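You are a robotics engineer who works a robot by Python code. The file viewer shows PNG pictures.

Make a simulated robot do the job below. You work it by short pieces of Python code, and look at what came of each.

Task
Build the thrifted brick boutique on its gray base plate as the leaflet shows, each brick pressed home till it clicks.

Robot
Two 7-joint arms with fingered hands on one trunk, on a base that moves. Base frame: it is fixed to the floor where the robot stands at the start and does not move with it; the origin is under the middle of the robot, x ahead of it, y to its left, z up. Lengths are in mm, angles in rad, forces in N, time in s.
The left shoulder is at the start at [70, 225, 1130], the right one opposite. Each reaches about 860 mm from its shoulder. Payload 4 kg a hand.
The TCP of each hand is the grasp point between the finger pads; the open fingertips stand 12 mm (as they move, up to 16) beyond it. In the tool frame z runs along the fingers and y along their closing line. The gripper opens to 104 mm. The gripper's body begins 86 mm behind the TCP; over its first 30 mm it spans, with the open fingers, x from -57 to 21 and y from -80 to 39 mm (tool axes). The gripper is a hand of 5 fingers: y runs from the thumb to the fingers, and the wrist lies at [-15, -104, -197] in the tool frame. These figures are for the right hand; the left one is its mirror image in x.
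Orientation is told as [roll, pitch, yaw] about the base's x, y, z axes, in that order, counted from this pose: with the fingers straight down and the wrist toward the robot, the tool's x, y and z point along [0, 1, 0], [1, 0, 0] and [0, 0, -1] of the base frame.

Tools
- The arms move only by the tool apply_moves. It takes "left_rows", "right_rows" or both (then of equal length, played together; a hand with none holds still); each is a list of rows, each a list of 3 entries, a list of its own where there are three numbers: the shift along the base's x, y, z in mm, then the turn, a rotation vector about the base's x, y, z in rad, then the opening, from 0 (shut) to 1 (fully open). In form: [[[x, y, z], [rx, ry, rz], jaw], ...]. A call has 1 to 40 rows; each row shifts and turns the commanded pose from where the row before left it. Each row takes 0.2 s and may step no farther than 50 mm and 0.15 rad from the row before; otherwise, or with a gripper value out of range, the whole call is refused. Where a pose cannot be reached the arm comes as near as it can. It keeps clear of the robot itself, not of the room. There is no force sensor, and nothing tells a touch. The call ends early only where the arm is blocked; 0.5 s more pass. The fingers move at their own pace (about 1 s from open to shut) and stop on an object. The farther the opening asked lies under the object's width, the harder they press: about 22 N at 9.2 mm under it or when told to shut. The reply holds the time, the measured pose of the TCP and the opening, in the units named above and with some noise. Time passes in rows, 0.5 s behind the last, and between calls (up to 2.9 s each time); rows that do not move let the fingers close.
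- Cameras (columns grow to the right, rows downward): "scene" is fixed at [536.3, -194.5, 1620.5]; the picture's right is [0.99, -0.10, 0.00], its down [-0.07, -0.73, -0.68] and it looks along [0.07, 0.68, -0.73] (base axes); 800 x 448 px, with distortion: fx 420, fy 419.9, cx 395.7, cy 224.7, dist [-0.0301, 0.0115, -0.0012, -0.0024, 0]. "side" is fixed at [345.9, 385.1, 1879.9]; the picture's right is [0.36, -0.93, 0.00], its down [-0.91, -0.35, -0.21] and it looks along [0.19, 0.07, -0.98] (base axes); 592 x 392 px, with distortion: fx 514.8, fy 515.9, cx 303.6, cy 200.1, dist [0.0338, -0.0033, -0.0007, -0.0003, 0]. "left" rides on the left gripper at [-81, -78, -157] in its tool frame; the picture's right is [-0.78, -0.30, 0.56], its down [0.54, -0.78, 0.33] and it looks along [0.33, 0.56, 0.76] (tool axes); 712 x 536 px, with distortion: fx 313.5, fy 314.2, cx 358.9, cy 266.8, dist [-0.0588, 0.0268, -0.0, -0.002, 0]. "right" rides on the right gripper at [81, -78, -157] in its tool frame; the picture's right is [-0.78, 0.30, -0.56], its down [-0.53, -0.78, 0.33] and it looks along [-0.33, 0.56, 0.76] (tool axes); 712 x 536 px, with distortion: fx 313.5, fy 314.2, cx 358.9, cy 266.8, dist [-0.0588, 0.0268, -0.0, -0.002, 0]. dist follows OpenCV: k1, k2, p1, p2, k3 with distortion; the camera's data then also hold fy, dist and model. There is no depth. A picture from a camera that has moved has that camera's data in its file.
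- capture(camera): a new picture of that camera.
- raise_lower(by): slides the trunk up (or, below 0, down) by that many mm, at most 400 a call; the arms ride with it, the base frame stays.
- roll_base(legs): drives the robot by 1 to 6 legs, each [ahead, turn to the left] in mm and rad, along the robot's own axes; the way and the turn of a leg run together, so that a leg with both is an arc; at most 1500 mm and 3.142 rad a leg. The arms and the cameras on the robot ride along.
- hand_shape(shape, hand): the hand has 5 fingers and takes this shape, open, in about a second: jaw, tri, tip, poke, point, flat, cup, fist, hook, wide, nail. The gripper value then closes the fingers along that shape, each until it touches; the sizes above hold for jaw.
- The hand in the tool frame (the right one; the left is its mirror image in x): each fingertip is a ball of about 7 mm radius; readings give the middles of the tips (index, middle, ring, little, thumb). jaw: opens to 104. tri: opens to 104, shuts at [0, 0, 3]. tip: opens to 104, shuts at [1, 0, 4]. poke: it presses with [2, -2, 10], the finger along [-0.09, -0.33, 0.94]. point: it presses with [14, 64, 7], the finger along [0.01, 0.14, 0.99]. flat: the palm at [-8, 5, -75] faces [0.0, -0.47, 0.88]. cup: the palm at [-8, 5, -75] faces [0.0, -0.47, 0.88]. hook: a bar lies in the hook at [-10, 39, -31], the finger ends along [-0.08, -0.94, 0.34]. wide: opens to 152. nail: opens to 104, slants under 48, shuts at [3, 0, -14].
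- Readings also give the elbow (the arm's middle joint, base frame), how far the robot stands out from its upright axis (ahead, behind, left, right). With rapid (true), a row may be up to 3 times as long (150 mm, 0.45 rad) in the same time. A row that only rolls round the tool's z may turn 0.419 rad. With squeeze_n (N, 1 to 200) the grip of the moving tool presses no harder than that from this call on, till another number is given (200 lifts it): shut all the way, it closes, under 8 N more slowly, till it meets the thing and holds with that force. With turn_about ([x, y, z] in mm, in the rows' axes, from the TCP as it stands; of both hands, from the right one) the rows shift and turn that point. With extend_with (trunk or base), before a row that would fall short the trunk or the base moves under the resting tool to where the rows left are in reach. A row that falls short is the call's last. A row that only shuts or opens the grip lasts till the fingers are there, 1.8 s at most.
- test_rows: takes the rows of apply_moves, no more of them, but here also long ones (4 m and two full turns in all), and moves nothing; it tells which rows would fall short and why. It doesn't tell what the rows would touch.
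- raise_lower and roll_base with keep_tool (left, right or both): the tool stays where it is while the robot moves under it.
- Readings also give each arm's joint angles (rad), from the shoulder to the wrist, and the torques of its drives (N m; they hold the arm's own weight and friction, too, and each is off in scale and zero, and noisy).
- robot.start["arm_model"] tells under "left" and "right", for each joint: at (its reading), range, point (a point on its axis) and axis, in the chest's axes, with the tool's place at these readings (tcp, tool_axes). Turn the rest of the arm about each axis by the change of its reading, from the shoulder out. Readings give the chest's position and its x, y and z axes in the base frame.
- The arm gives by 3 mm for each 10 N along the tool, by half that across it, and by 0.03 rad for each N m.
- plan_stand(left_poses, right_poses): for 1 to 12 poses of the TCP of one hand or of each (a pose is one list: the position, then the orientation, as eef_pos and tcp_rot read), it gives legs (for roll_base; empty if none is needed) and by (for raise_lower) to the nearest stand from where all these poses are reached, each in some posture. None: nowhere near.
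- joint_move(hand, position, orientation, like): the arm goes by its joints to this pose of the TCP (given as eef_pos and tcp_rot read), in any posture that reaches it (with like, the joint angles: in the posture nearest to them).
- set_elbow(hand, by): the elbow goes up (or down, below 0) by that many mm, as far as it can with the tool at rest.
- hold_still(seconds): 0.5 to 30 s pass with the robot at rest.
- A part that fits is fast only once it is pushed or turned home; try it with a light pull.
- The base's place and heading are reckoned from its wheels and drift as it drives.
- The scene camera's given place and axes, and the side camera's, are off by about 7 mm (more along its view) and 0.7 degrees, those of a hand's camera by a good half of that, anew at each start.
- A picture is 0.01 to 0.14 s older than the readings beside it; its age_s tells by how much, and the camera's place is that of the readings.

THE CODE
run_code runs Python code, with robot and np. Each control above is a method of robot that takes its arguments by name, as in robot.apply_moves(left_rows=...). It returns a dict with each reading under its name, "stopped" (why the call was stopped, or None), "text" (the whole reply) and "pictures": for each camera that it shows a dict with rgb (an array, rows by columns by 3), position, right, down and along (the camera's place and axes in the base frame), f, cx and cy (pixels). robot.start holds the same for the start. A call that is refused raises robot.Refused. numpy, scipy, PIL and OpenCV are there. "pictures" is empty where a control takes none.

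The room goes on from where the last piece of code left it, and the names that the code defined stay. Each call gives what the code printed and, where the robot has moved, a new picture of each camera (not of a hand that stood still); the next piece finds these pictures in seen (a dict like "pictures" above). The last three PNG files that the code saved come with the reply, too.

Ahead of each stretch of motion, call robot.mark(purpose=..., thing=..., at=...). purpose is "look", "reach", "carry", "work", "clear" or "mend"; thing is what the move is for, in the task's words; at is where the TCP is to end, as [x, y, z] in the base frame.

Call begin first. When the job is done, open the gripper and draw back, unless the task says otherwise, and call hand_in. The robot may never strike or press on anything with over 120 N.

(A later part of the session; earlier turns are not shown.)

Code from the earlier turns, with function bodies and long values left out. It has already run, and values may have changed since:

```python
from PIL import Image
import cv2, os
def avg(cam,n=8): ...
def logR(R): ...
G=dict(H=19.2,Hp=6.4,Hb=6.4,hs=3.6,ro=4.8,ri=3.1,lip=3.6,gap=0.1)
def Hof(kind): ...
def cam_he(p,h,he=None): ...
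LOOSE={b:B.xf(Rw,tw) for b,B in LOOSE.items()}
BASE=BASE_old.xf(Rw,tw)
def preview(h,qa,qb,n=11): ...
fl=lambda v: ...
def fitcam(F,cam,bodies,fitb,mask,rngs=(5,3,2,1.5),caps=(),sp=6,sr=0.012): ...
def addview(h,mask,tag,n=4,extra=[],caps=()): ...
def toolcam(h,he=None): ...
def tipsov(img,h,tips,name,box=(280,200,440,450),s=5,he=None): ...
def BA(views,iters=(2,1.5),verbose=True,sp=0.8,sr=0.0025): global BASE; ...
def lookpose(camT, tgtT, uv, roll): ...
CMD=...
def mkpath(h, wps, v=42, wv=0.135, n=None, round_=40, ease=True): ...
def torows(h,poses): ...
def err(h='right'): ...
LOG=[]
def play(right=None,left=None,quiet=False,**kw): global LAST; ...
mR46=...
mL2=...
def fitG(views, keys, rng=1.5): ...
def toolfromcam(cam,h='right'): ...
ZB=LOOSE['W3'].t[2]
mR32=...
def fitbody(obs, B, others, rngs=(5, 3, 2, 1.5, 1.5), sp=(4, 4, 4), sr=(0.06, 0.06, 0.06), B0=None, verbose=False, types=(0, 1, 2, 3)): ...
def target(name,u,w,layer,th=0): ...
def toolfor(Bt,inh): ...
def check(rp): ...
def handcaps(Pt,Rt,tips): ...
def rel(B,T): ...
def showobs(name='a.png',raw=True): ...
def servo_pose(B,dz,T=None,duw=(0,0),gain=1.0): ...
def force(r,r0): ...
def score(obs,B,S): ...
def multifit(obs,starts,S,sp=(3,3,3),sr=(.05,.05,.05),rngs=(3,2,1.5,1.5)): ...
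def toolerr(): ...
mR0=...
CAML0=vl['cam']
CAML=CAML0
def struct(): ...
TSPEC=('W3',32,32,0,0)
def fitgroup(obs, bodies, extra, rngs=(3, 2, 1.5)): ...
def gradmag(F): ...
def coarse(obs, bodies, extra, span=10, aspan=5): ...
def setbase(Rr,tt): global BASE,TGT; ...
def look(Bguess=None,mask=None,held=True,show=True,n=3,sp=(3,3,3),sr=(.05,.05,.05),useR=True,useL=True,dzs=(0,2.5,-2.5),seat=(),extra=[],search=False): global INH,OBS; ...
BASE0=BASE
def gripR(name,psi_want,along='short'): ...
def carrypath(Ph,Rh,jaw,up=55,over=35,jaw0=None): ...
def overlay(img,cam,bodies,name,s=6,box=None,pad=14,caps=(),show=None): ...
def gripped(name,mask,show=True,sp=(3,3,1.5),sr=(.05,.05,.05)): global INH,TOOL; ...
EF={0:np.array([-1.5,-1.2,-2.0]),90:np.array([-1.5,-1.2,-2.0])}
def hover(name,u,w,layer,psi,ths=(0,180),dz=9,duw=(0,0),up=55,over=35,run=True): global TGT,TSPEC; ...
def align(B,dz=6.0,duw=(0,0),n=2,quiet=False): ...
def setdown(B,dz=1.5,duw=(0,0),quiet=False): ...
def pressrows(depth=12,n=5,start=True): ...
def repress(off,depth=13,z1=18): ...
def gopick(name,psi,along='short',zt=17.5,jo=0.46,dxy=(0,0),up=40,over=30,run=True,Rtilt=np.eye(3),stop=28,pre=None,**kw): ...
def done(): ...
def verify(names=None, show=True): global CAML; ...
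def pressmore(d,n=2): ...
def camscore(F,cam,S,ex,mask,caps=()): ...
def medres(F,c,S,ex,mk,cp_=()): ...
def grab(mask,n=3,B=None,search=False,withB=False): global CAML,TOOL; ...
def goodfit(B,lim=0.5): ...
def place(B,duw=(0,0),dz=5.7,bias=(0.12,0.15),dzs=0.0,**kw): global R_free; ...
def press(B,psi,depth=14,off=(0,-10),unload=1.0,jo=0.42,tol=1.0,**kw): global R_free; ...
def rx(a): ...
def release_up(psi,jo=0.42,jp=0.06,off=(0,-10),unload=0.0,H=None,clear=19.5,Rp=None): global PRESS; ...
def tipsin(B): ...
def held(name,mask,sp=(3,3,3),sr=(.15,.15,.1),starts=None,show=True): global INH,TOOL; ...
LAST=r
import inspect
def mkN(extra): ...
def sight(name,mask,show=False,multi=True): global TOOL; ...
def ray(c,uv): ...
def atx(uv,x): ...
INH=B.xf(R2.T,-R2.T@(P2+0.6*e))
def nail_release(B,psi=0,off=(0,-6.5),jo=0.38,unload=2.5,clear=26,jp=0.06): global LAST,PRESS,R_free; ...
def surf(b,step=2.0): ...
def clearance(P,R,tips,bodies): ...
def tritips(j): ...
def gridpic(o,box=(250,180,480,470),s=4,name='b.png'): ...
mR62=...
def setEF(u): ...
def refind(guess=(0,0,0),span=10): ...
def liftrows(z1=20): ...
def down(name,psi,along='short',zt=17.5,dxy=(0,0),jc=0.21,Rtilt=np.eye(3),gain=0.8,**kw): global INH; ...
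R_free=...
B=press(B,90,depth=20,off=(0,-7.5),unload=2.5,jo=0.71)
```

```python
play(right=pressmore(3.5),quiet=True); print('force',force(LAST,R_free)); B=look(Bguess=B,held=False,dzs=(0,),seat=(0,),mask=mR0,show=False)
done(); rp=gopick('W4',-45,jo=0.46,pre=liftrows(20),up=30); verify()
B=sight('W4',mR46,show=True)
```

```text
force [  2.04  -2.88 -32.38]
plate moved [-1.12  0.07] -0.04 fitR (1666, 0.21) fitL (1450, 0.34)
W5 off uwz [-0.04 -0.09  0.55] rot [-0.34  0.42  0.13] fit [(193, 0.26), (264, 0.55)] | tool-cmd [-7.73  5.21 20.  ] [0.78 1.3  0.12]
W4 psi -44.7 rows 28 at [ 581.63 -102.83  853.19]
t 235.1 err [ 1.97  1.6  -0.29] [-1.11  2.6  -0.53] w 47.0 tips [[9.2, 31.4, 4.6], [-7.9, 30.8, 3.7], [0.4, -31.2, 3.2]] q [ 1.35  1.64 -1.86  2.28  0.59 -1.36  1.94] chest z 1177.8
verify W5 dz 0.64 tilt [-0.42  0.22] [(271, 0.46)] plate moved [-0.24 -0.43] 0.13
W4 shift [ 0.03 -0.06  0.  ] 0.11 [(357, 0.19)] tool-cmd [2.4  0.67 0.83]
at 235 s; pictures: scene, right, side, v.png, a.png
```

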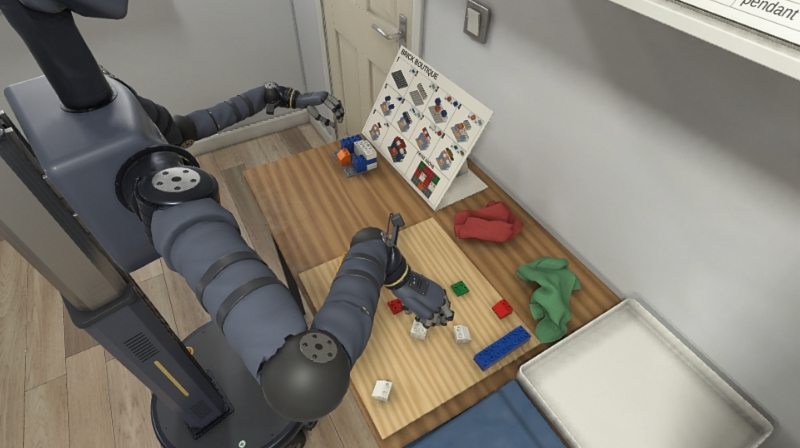

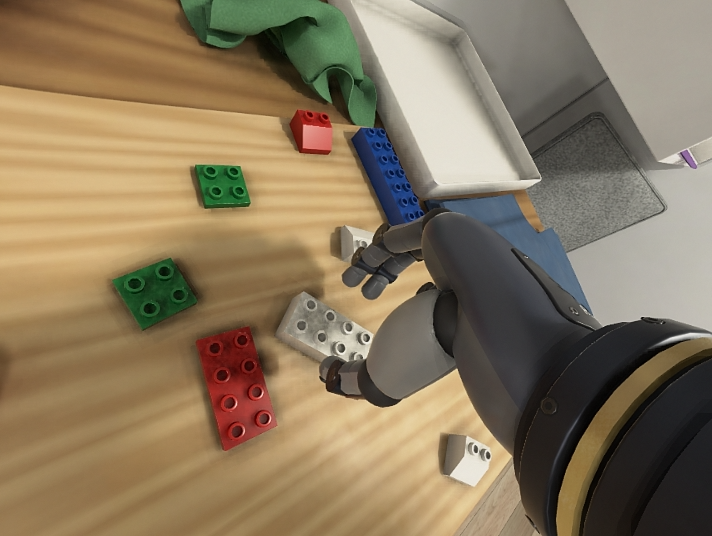

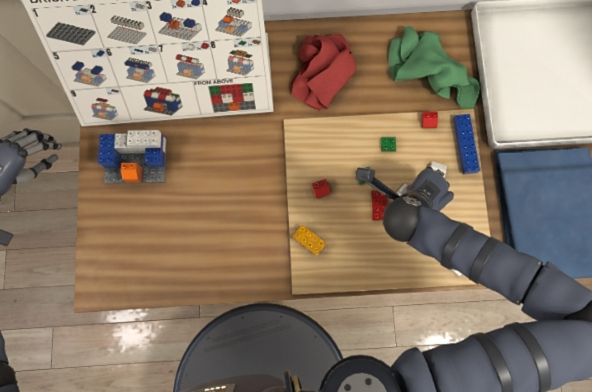

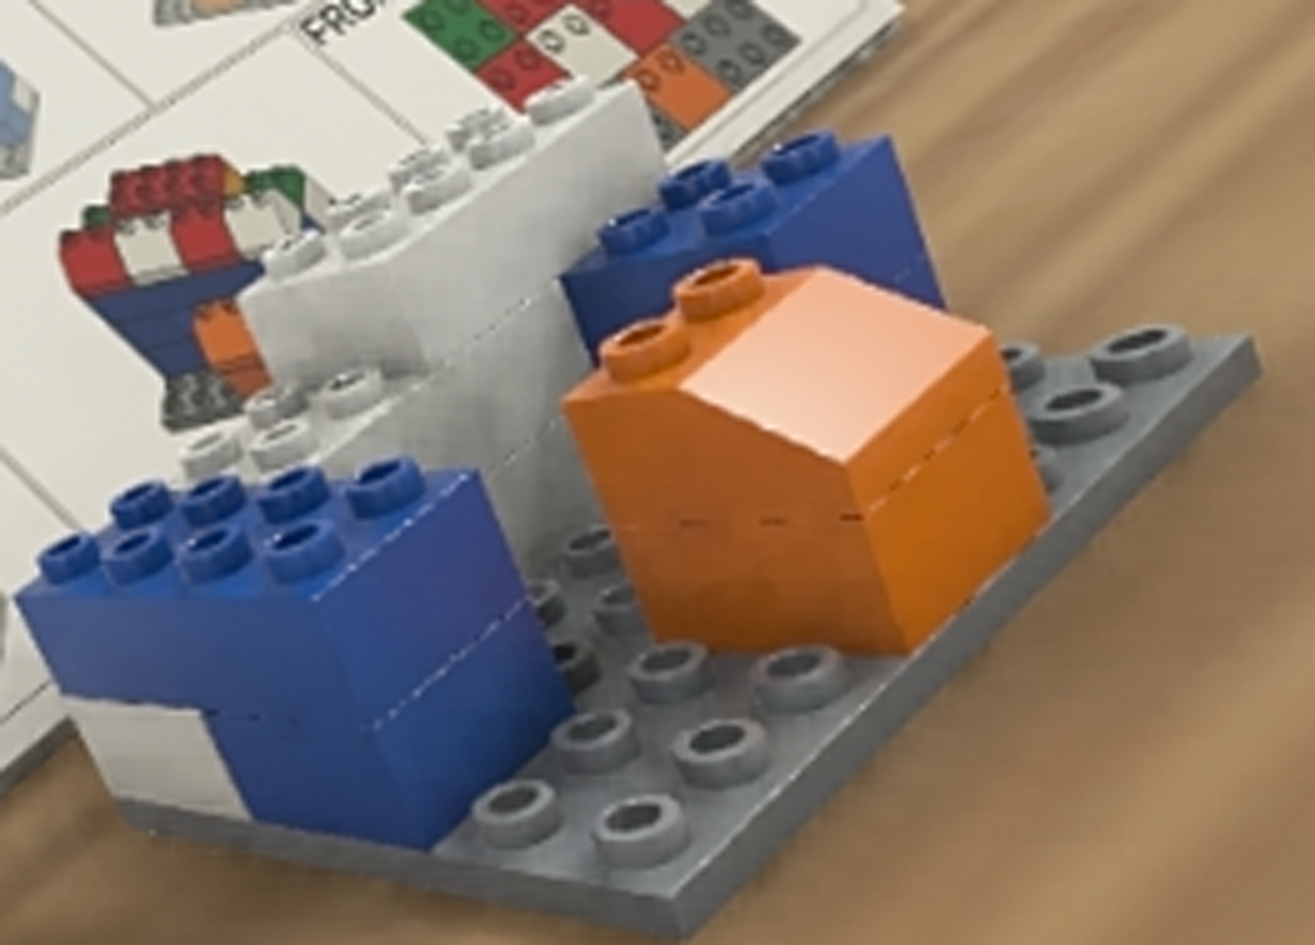

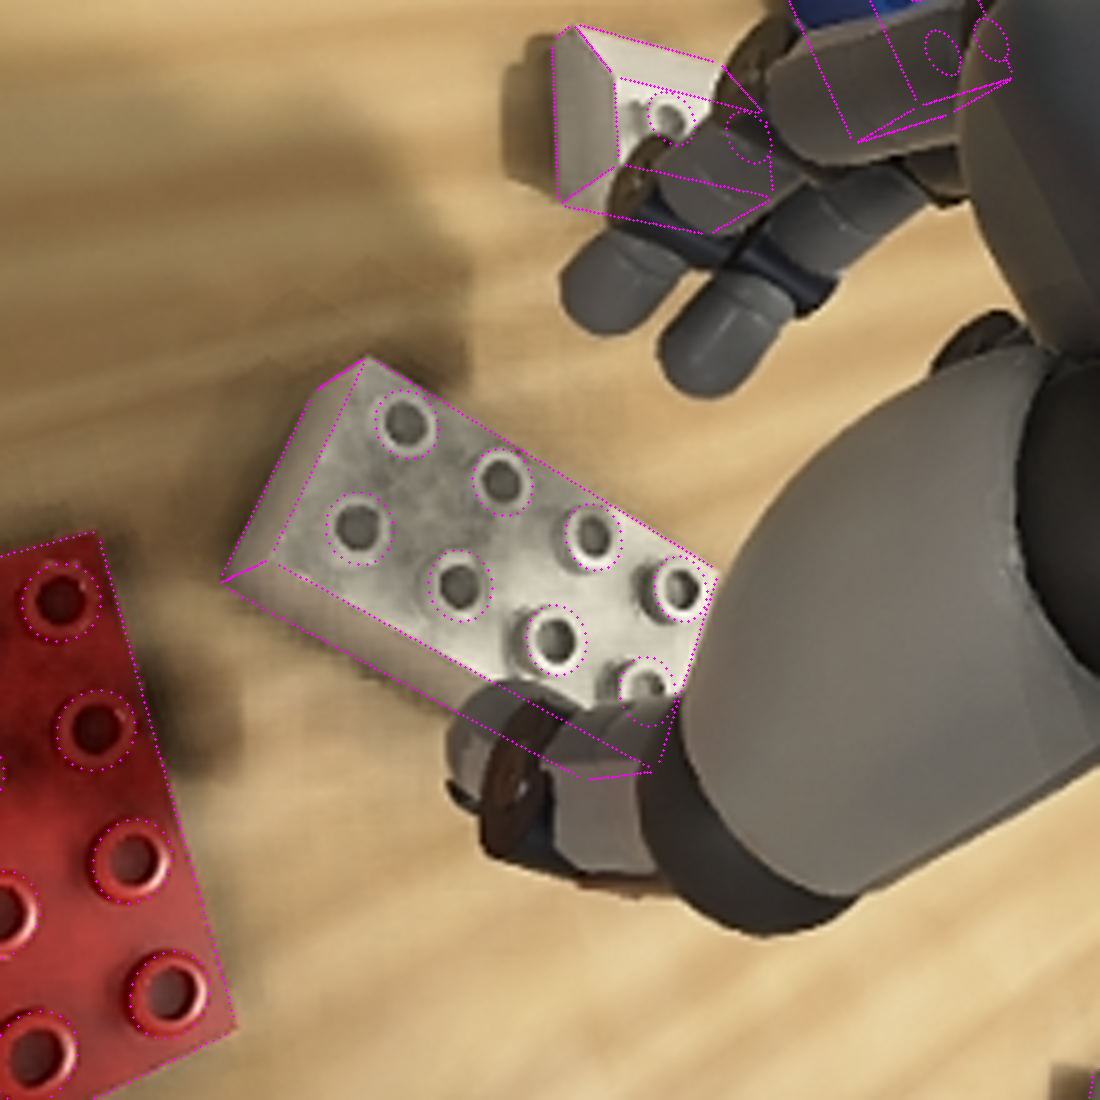

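```python
print('drift',BASE0.R.T@(BASE.t-BASE0.t),BASE.ang()[2]-BASE0.ang()[2])
down('W4',-45,jc=0.21,zt=18)
B=gripped('W4',mR32,show=False); MASK=mR32; setEF(-32)
if abs(B.t[2]-ZB)<1.5 and 22<LAST['right_gripper_width']<33:
    INH.t=INH.t+np.array([0.3,-1.3,-0.8])
    rp=hover('W4',-32,32,2,0,dz=9,duw=(-4.5,0),up=55,over=36)
    R_free=LAST; B=look()
```

```text
drift [-10.08  12.38   0.  ] -4.143865354007183
t 237.4 err [ 3.35 -0.41 -0.53] [ 0.74  1.86 -2.49] w 26.5 tips [[7.7, 21.1, 4.5], [-8.5, 21.3, 2.9], [0.0, -19.3, 1.5]] q [ 1.29  1.6  -1.9   2.24  0.52 -1.31  2.01] chest z 1177.8
gripped W4 t=[-0.02  1.62 16.31] rpy=[179.51  -1.45   0.93] [(264, 0.17)] lift 0.36 tilt [-0.37  1.65]
('W4', -32, 32, 2, 180) rot from nominal 1.8 rows 21
t 242.7 err [ 1.81  0.94 -1.2 ] [-0.05  6.43 -1.73] w 28.1 tips [[9.1, 20.3, 2.9], [-9.3, 21.4, 3.7], [-0.9, -21.0, 2.8]] q [ 1.36 -0.12 -1.62  0.97  0.77 -1.3   1.48] chest z 1180.9
(searched)
plate moved [-4.1   0.37] -0.76 fitR (1600, 0.24) fitL (1568, 0.37)
W4 off uwz [-0.62  2.91  8.61] rot [-0.3   1.68  3.23] fit [(264, 0.22), (286, 0.38)] | tool-cmd [ 0.24  2.11 -2.84] [-0.29  0.19  0.17] inh [ 0.38  0.8  15.16] [179.54   0.01  -1.4 ]
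at 243 s; pictures: scene, right, side, a.png
```

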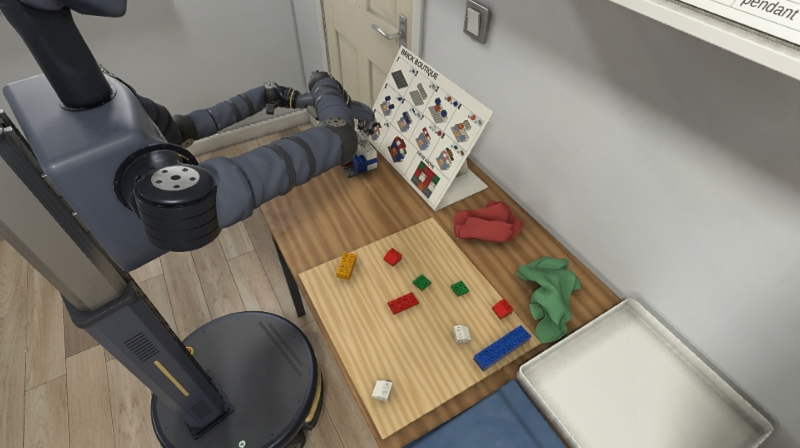

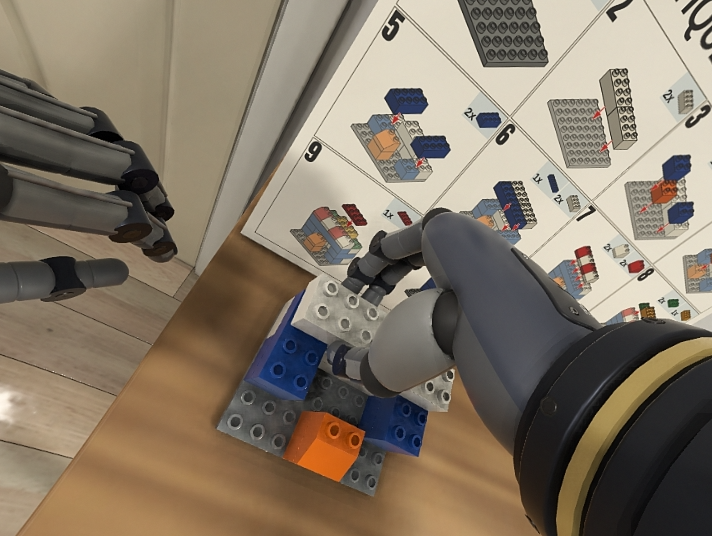

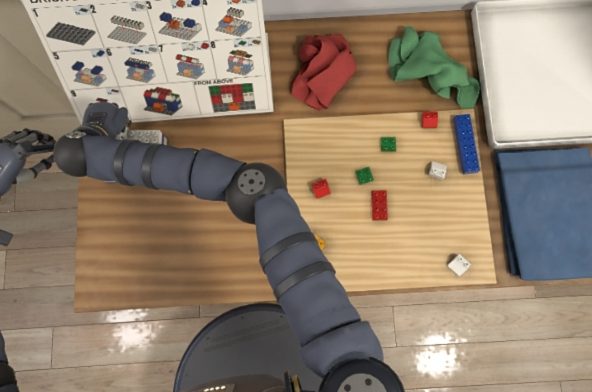

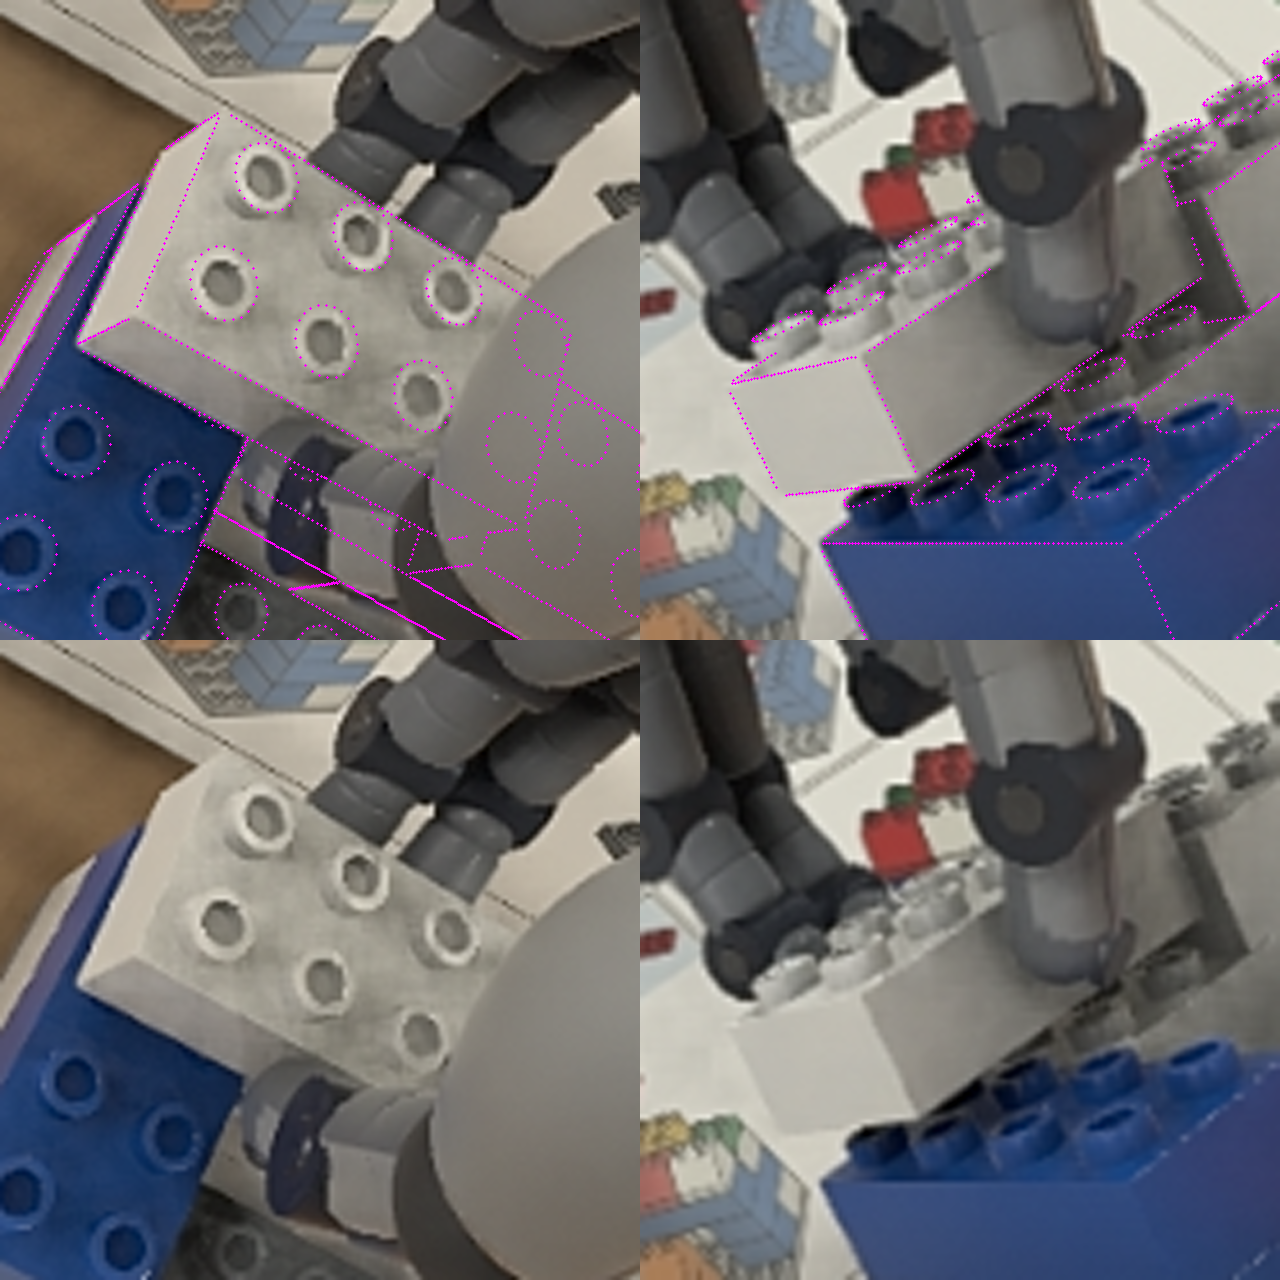

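```python
old=np.array(Image.open('l.png').resize((712,536),Image.BICUBIC)).astype(np.float32).mean(2)
pl=avg('left',4); new=np.clip(255*(pl['f32']/255)**.8,0,255).astype(np.float32).mean(2)
for box in ((225,60,330,170),(260,0,350,50),(0,180,190,290),(380,40,450,110)):
    x0,y0,x1,y1=box; a=old[y0:y1,x0:x1]; b=new[y0:y1,x0:x1]; w=cv2.createHanningWindow((x1-x0,y1-y0),cv2.CV_32F)
    print(box,cv2.phaseCorrelate(a-a.mean(),b-b.mean(),w))
print(LAST['left_eef_pos'],LAST['left_tcp_rot'],CMD['left'][0]); print([ (round(l[0]),l[3].get('left_eef_pos')) for l in LOG[-40::4]])
print(CAML0.C, CAML.C, cam_he(pl,'left').C, np.degrees(logR(CAML0.R.T@CAML.R)), np.degrees(logR(CAML0.R.T@cam_he(pl,'left').R)))
Image.fromarray(np.clip(255*(pl['f32']/255)**.8,0,255).astype(np.uint8)).resize((1424,1072),Image.BICUBIC).save('l2.png')
```

```text
(225, 60, 330, 170) ((-1.232966549331806, -0.8989081215889101), 0.9230733454963307)
(260, 0, 350, 50) ((-1.8784260208911547, -1.4391589959894517), 0.9772035513983832)
(0, 180, 190, 290) ((-0.9208878084678815, 0.1701625505751565), 0.9220003850758076)
(380, 40, 450, 110) ((-2.7262142444921906, -4.614698528484176), -0.015965260841228342)
[454.2, 989.8, 846.7] [-0.185, -0.738, -0.076] [454.35 989.22 846.96]
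[(149, [453.4, 988.9, 847.1]), (156, [453.6, 989.9, 846.9]), (166, [454.3, 989.1, 847.3]), (172, [451.6, 989.3, 848.5]), (184, [454.2, 990.1, 846.8]), (194, [453.5, 989.5, 847.2]), (202, [453.1, 989.3, 847.6]), (210, [452.7, 988.8, 848.6]), (224, [453.0, 989.4, 847.0]), (229, [450.1, 987.2, 847.6])]
[279.32 954.59 920.22] [282.27 953.33 919.99] [281.12 953.89 919.73] [-0.02 -0.34  0.03] [-0.18 -0.25  0.06]
at 243 s; pictures: l2.png
```

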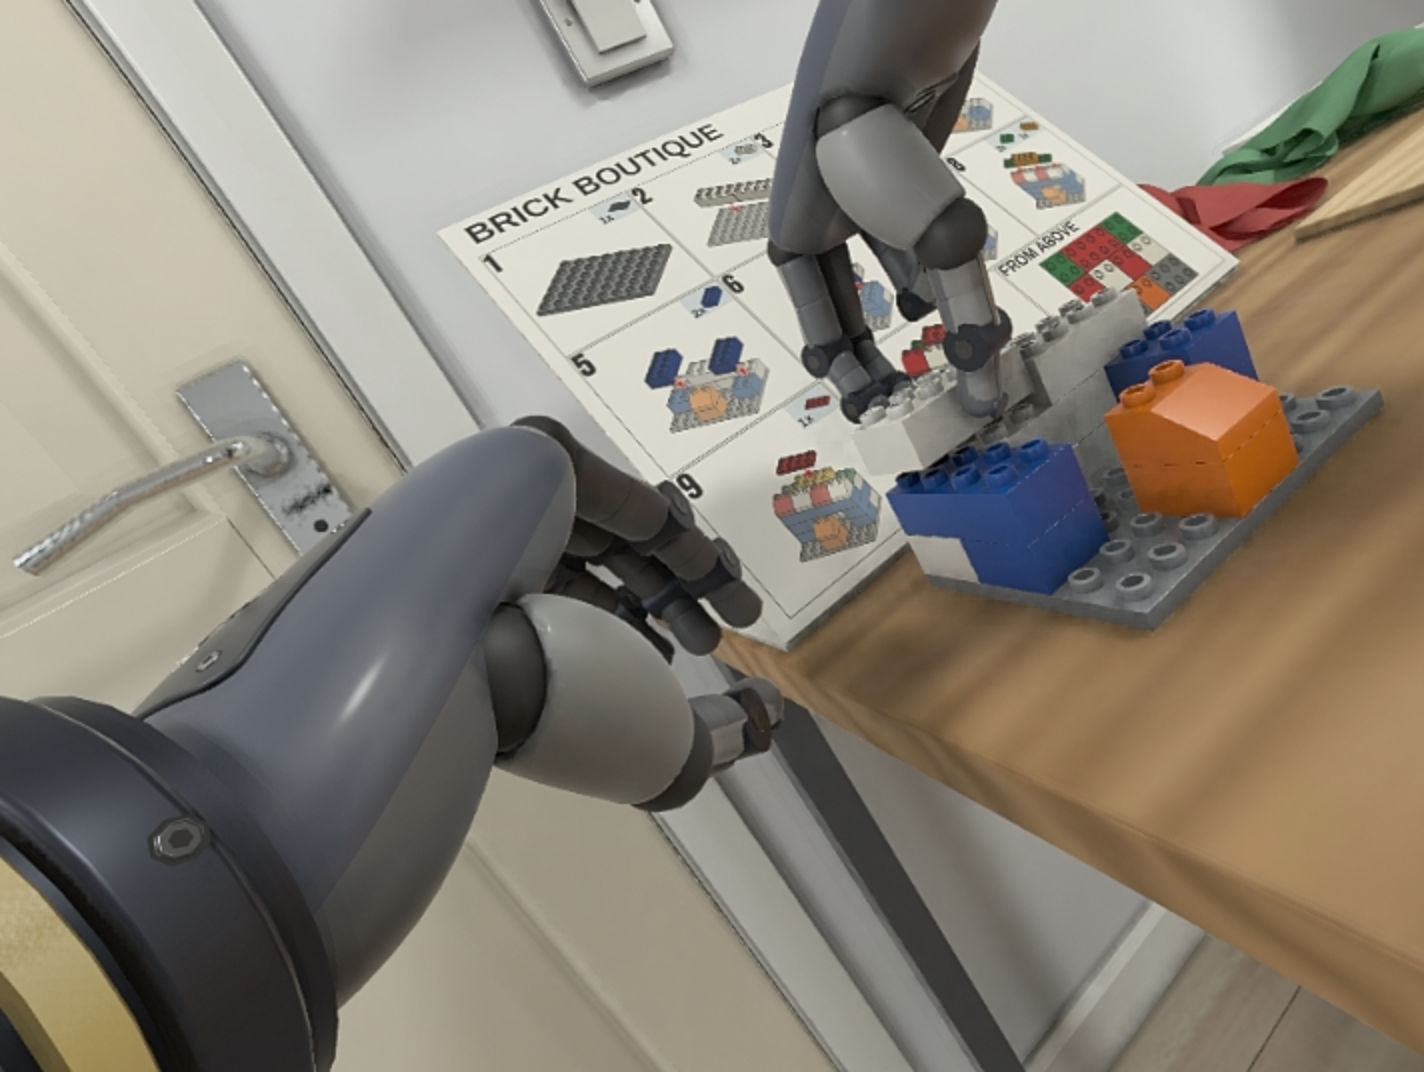

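```python
o=OBS; res=[]
for H in (19.1,19.2,19.3,19.4,19.5):
    G['H']=H; S=struct(); ex=[o['B']]
    cl=CAML; cr=o['cr']
    for k in range(2):
        cl=fitcam(o['Fl'],cl,S+ex,S,mL2,(1.5,1.2),caps=o['caps'],sp=5.0,sr=0.02); cr=fitcam(o['Fr'],cr,S+ex,S,MASK,(1.5,1.2),sp=5,sr=0.02)
    print(H,medres(o['Fl'],cl,S,ex,mL2,o['caps']),medres(o['Fr'],cr,S,ex,MASK),cl.C-CAML0.C,np.degrees(logR(CAML0.R.T@cl.R)),cr.C-o['cr'].C, camscore(o['Fl'],cl,S,ex,mL2), camscore(o['Fr'],cr,S,ex,MASK))
G['H']=19.2
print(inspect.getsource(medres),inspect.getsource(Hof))
overlay(255*(o['pl']['f32']/255)**.8,CAML,struct()+[o['B']],'b.png',5,(410,130,700,330),caps=o['caps']);
```

```text
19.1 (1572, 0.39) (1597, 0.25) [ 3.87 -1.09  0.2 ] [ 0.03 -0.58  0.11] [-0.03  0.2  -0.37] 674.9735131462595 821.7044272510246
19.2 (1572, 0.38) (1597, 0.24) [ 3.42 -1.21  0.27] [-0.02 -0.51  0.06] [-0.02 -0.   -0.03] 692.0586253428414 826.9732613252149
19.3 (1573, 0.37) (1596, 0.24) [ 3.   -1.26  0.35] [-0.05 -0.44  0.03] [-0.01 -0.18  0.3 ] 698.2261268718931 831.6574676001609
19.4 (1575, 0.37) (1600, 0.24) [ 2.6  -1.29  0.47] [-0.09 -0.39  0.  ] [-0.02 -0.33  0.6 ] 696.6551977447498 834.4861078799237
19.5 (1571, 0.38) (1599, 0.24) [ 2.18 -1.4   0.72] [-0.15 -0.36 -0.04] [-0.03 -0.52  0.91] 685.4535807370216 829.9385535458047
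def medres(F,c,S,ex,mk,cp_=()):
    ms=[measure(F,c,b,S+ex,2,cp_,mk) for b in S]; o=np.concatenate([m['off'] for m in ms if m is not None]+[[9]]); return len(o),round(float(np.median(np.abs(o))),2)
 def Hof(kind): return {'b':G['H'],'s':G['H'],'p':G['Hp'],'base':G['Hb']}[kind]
at 243 s; pictures: b.png
```

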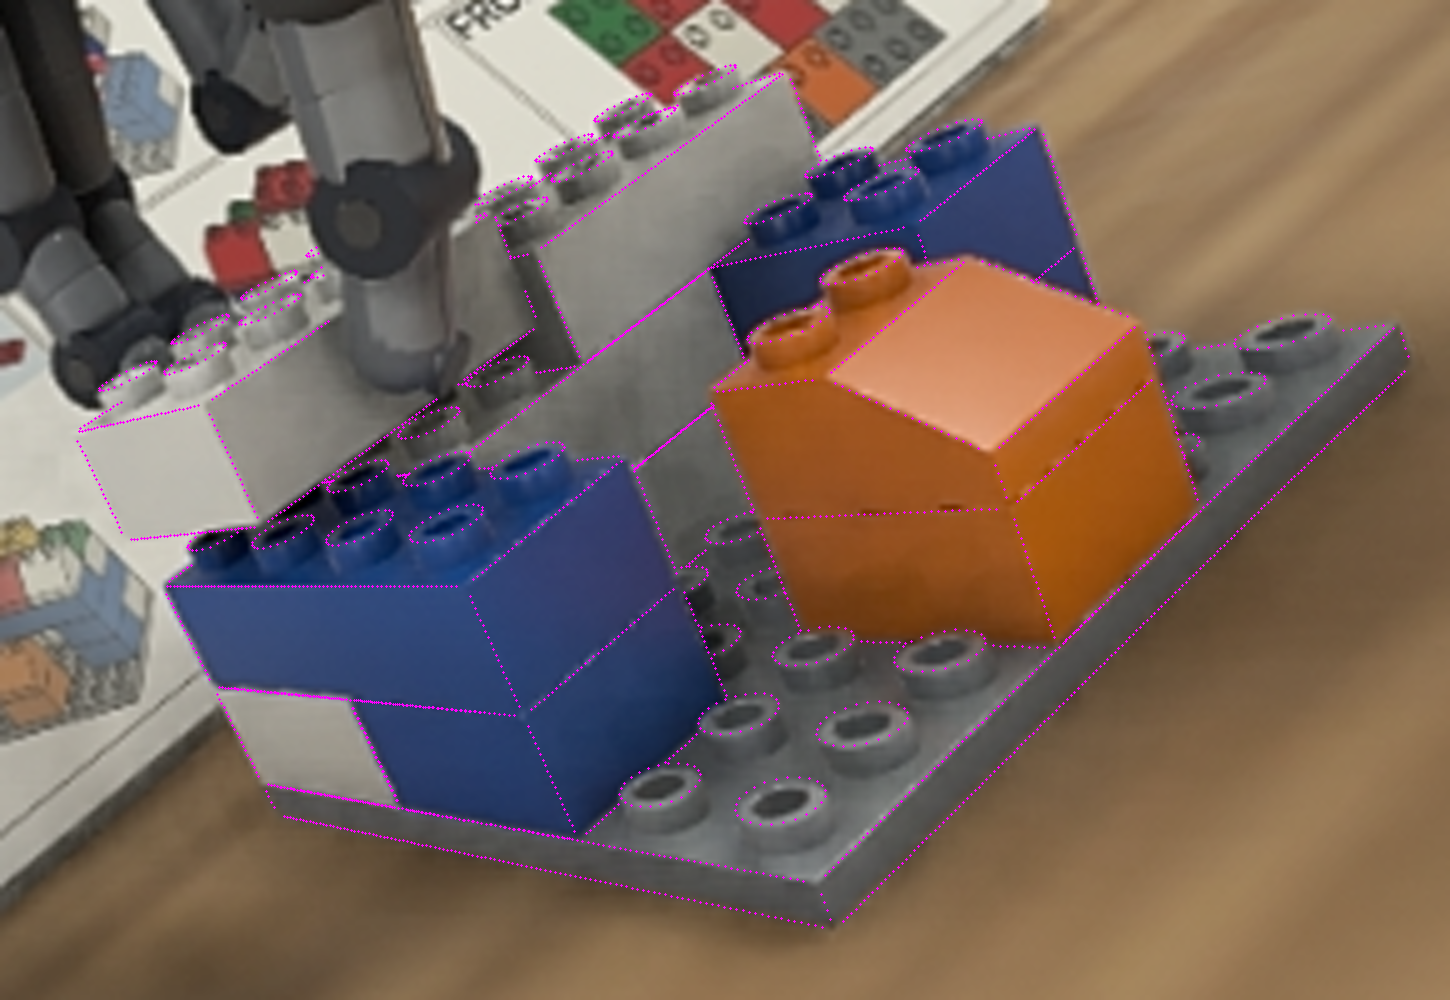

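```python
G['H']=19.3; S=struct(); ex=[o['B']]; cl=CAML
for k in range(2): cl=fitcam(o['Fl'],cl,S+ex,S,mL2,(1.5,1.2),caps=o['caps'],sp=5.0,sr=0.02)
CAML0_first=CAML0; CAML0=cl; TGT=target(*TSPEC)
B=look(show=False)
B=place(B,duw=(-0.5,0))
```

```text
plate moved [-0.01 -0.  ] 0.01 fitR (1603, 0.23) fitL (1581, 0.37)
W4 off uwz [-0.59  2.98  8.5 ] rot [-0.15  1.7   3.23] fit [(265, 0.22), (288, 0.42)] | tool-cmd [ 0.23  2.09 -2.58] [-0.28  0.24  0.17] inh [ 0.34  0.88 15.33] [179.41  -0.02  -1.4 ]
plate moved [0.38 0.16] -0.06 fitR (1492, 0.24) fitL (1473, 0.38)
W4 off uwz [-0.01  0.45  6.5 ] rot [ 0.04 -0.69 -1.65] fit [(272, 0.24), (301, 0.38)] | tool-cmd [ 1.37  2.61 -1.47] [0.1  0.23 0.25] inh [ 0.71  0.75 15.65] [179.73  -0.68   0.4 ]
t 244.6 err [3.52 1.71 2.7 ] [5.73 2.06 1.9 ] w 28.2 tips [[9.6, 20.0, 4.8], [-9.1, 19.4, 3.1], [-0.4, -20.6, 2.7]] q [ 1.34 -0.14 -1.62  0.95  0.75 -1.32  1.5 ] chest z 1182.0
force [-0.04 -0.19 -5.46]
plate moved [-1.3   0.21] 0.11 fitR (1503, 0.26) fitL (1448, 0.36)
W4 off uwz [0.18 0.04 3.56] rot [-0.08 -0.51 -0.16] fit [(263, 0.26), (296, 0.3)] | tool-cmd [-0.04  2.92  1.4 ] [0.04 0.3  0.22] inh [ 0.58  0.47 14.96] [179.76  -1.27   0.43]
at 245 s; pictures: scene, right, side, a.png
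```

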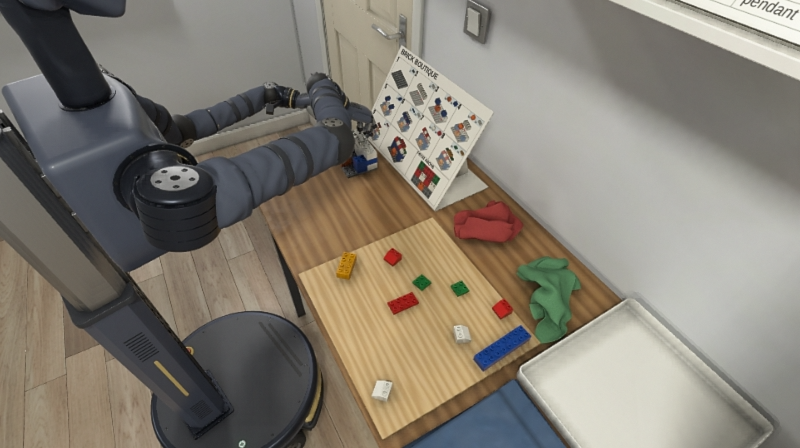

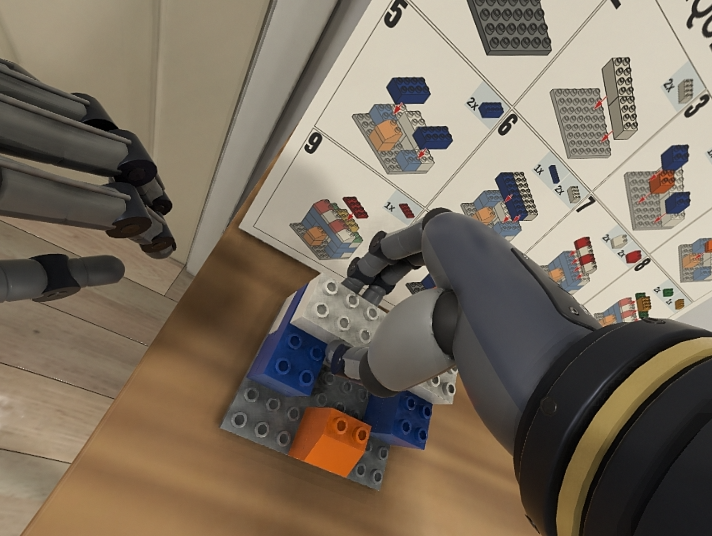

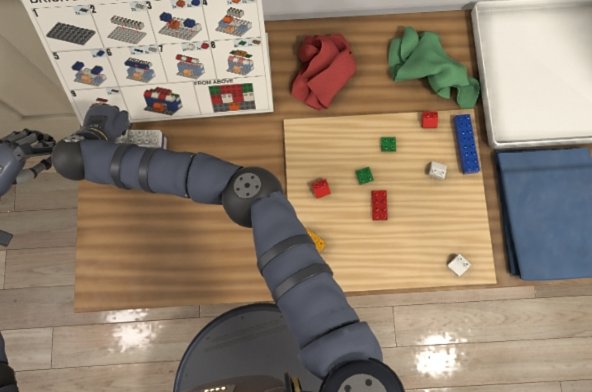

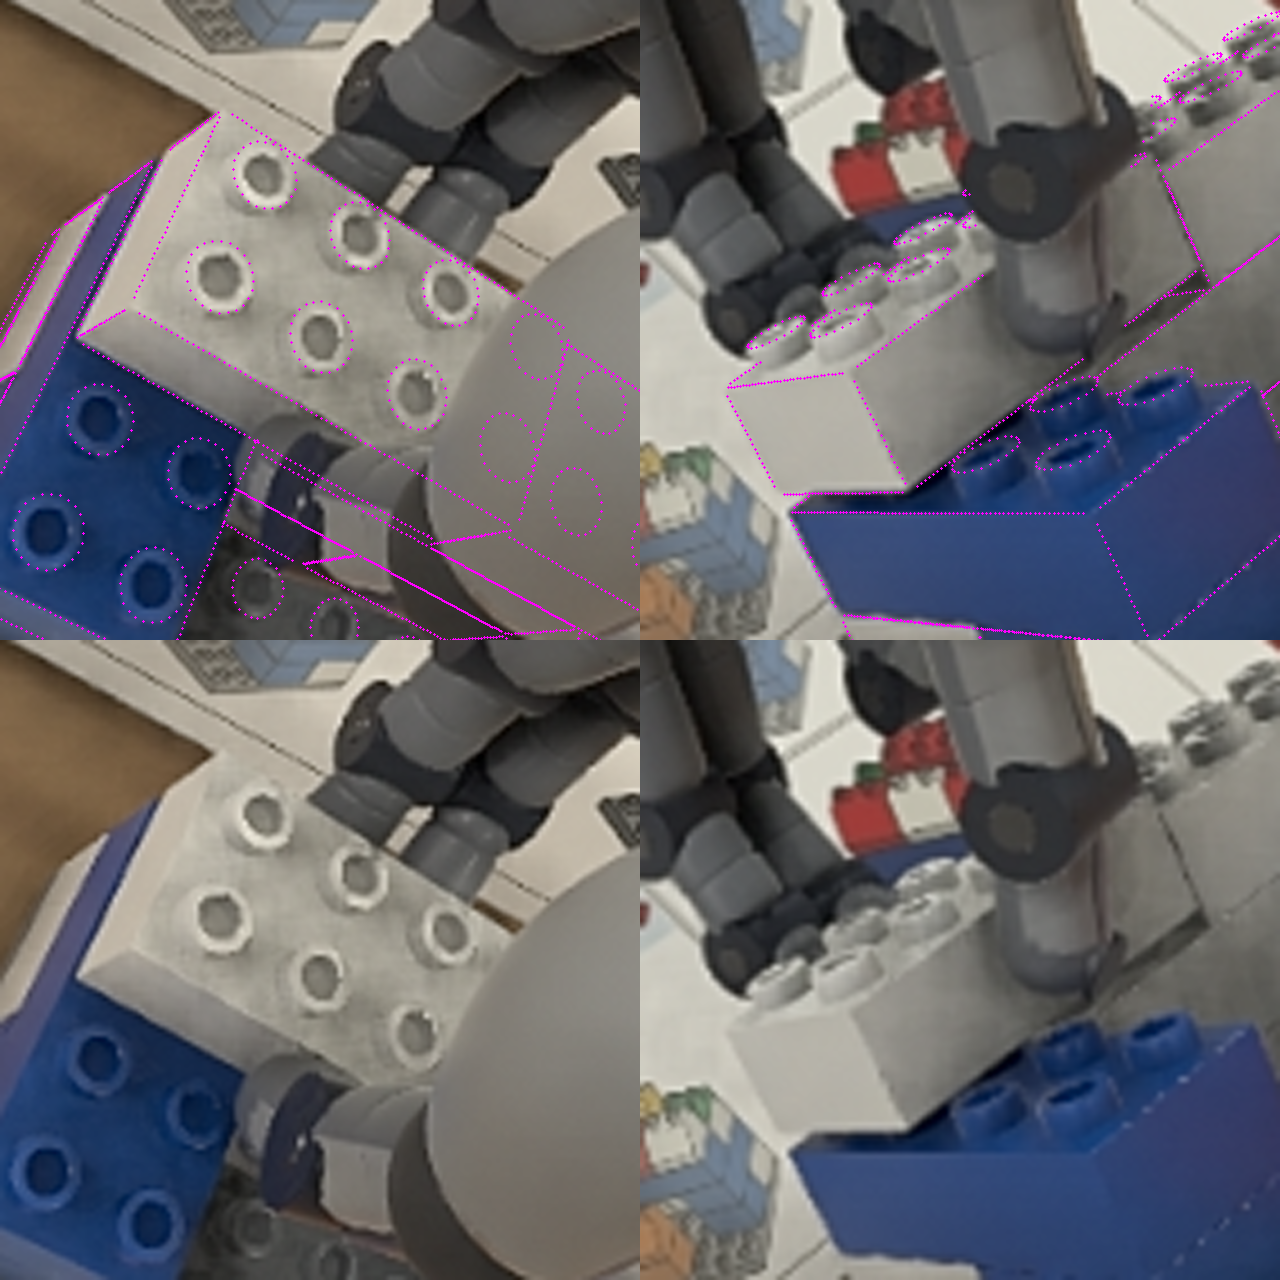

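```python
def setEF(u): EF[0]=np.array([-0.2-1.15*u/48,2.3,-2.0])
setEF(-32)
B=press(B,0,depth=22,off=(0,-10.8),unload=2.8,jo=0.40)
```

```text
plate moved [ 0.93 -0.2 ] -0.06 fitR (1619, 0.28) fitL (1482, 0.37)
W4 off uwz [0.   0.21 3.5 ] rot [-1.    0.03  0.65] fit [(201, 0.32), (382, 0.35)] | tool-cmd [ 1.36  2.94 -1.89] [-0.28 -0.    0.18]
t 247.8 err [ 0.08  4.02 20.51] [ 23.77 -12.84   9.78] w 6.6 tips [[9.1, 7.8, 2.7], [-8.6, 5.4, 0.0], [-0.4, -11.1, 3.5]] q [ 1.37 -0.11 -1.63  1.05  0.75 -1.37  1.55] chest z 1177.9
force [  8.26  -3.1  -32.03]
(searched)
plate moved [-2.59  0.53] 0.07 fitR (1590, 0.32) fitL (1454, 0.39)
W4 off uwz [0.27 0.2  1.86] rot [ 6.89 -0.35 -0.24] fit [(176, 0.22), (214, 0.32)] | tool-cmd [-6.95  3.47 18.1 ] [1.24 0.86 0.73]
tool-top [-0.32 -1.23  9.1 ]
at 248 s; pictures: scene, right, side, a.png
```

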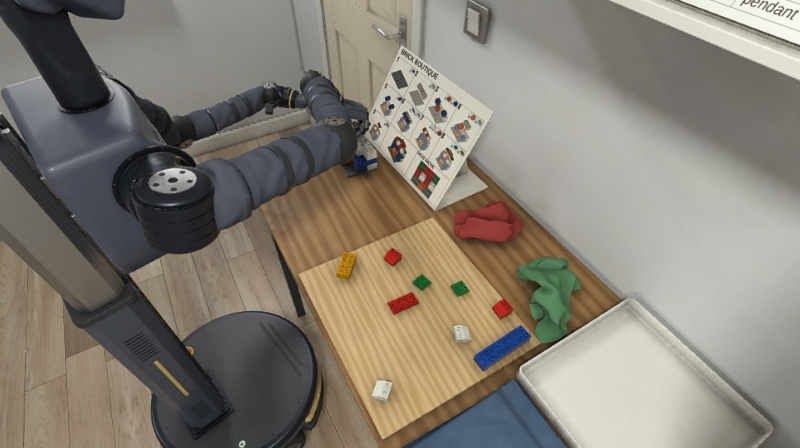

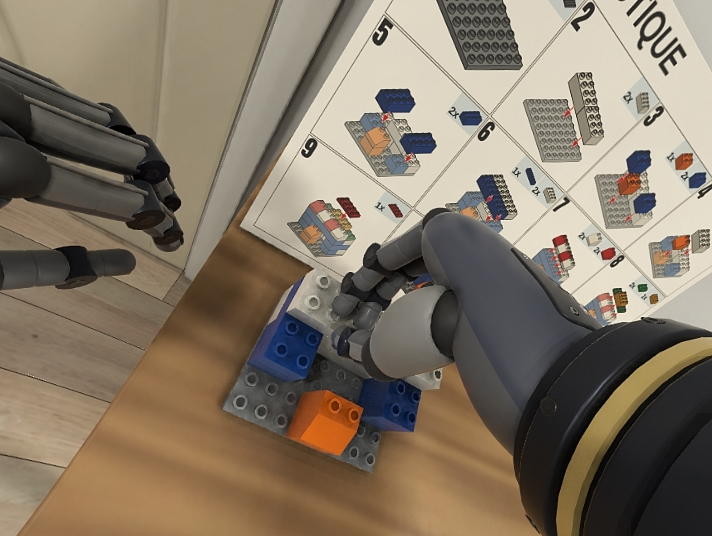

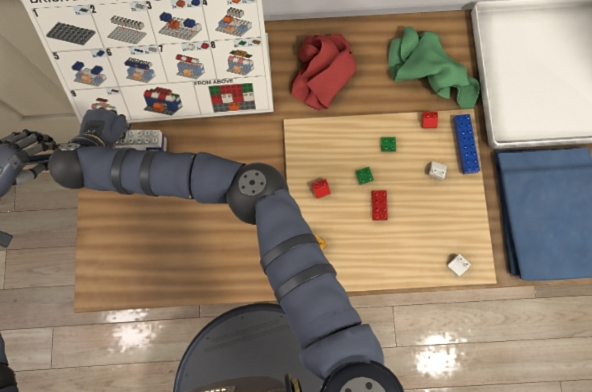

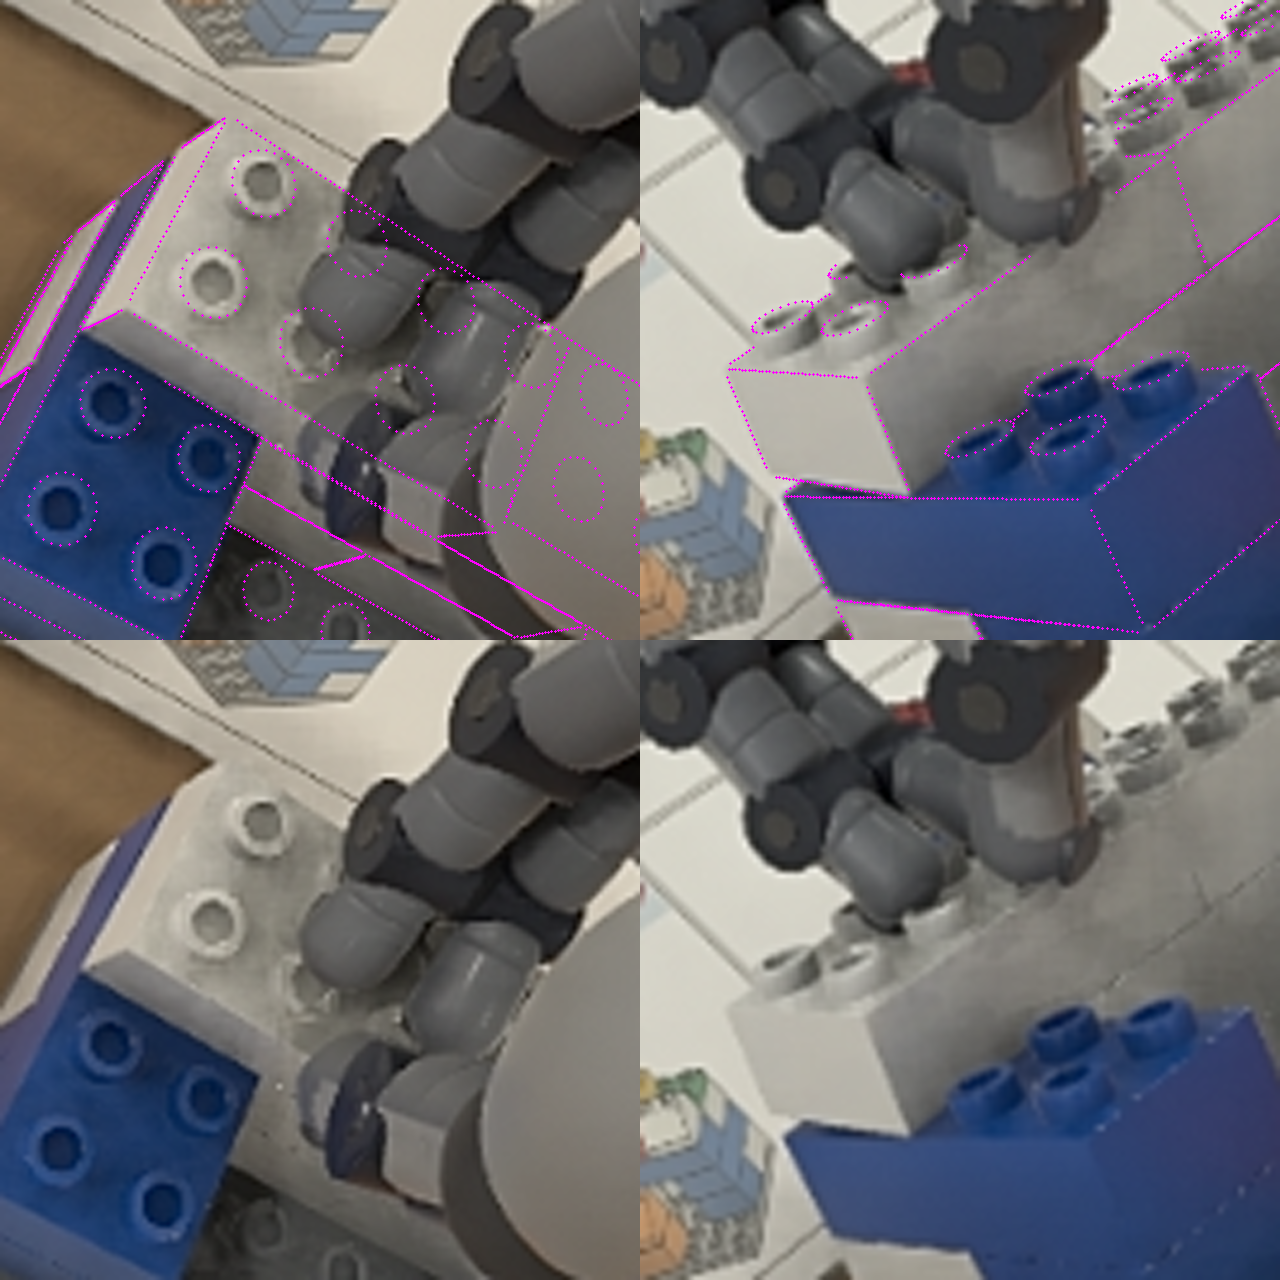

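```python
def liftrows(z1=20,drag=(0,0)):
    # slow unloading; the hand gives way against the fingers' spring-back so that they don't drag the plate
    at=PRESS['at']; z0=PRESS['z']; zs=list(np.linspace(z0,6,4)[1:])+[9,12,15.5,z1]
    back=PRESS['R']@np.array([0,-3.0,0])+BASE.R@np.array([drag[0],drag[1],0])
    return [(at(z)+back*np.clip((z-z0)/(12-z0),0,1)**1.5,PRESS['R'],PRESS['jp']) for z in zs]
up=liftrows(19.5,drag=(2,0)); top=TGT.t+BASE.R@[2.5,0,0]+[0,0,Hof('b')+G['hs']]+PRESS['R']@[0,-6.5,0]
play(right=up+[(top+[0,0,19.5]-BASE.R@EF[0],PRESS['R'],PRESS['jp'])]); R_free=LAST
B=look(Bguess=B,held=False,dzs=(0,),seat=(0,2),mask=mR0,search=True)
```

```text
t 249.9 err [1.9  0.71 0.61] [-0.6   4.08  3.6 ] w 6.0 tips [[9.5, 10.3, 3.9], [-8.6, 11.7, 4.4], [-0.4, -11.1, 3.5]] q [ 1.39 -0.13 -1.6   1.01  0.78 -1.39  1.5 ] chest z 1178.4
plate moved [-0.06 13.49] -4.31 fitR (1513, 0.29) fitL (1458, 0.33)
W4 off uwz [0.1  0.3  1.82] rot [7.   0.25 0.04] fit [(192, 0.2), (332, 0.28)] | tool-cmd [ 0.84  1.42 -0.76] [-0.15  0.03  0.24]
at 250 s; pictures: scene, right, side, a.png
```

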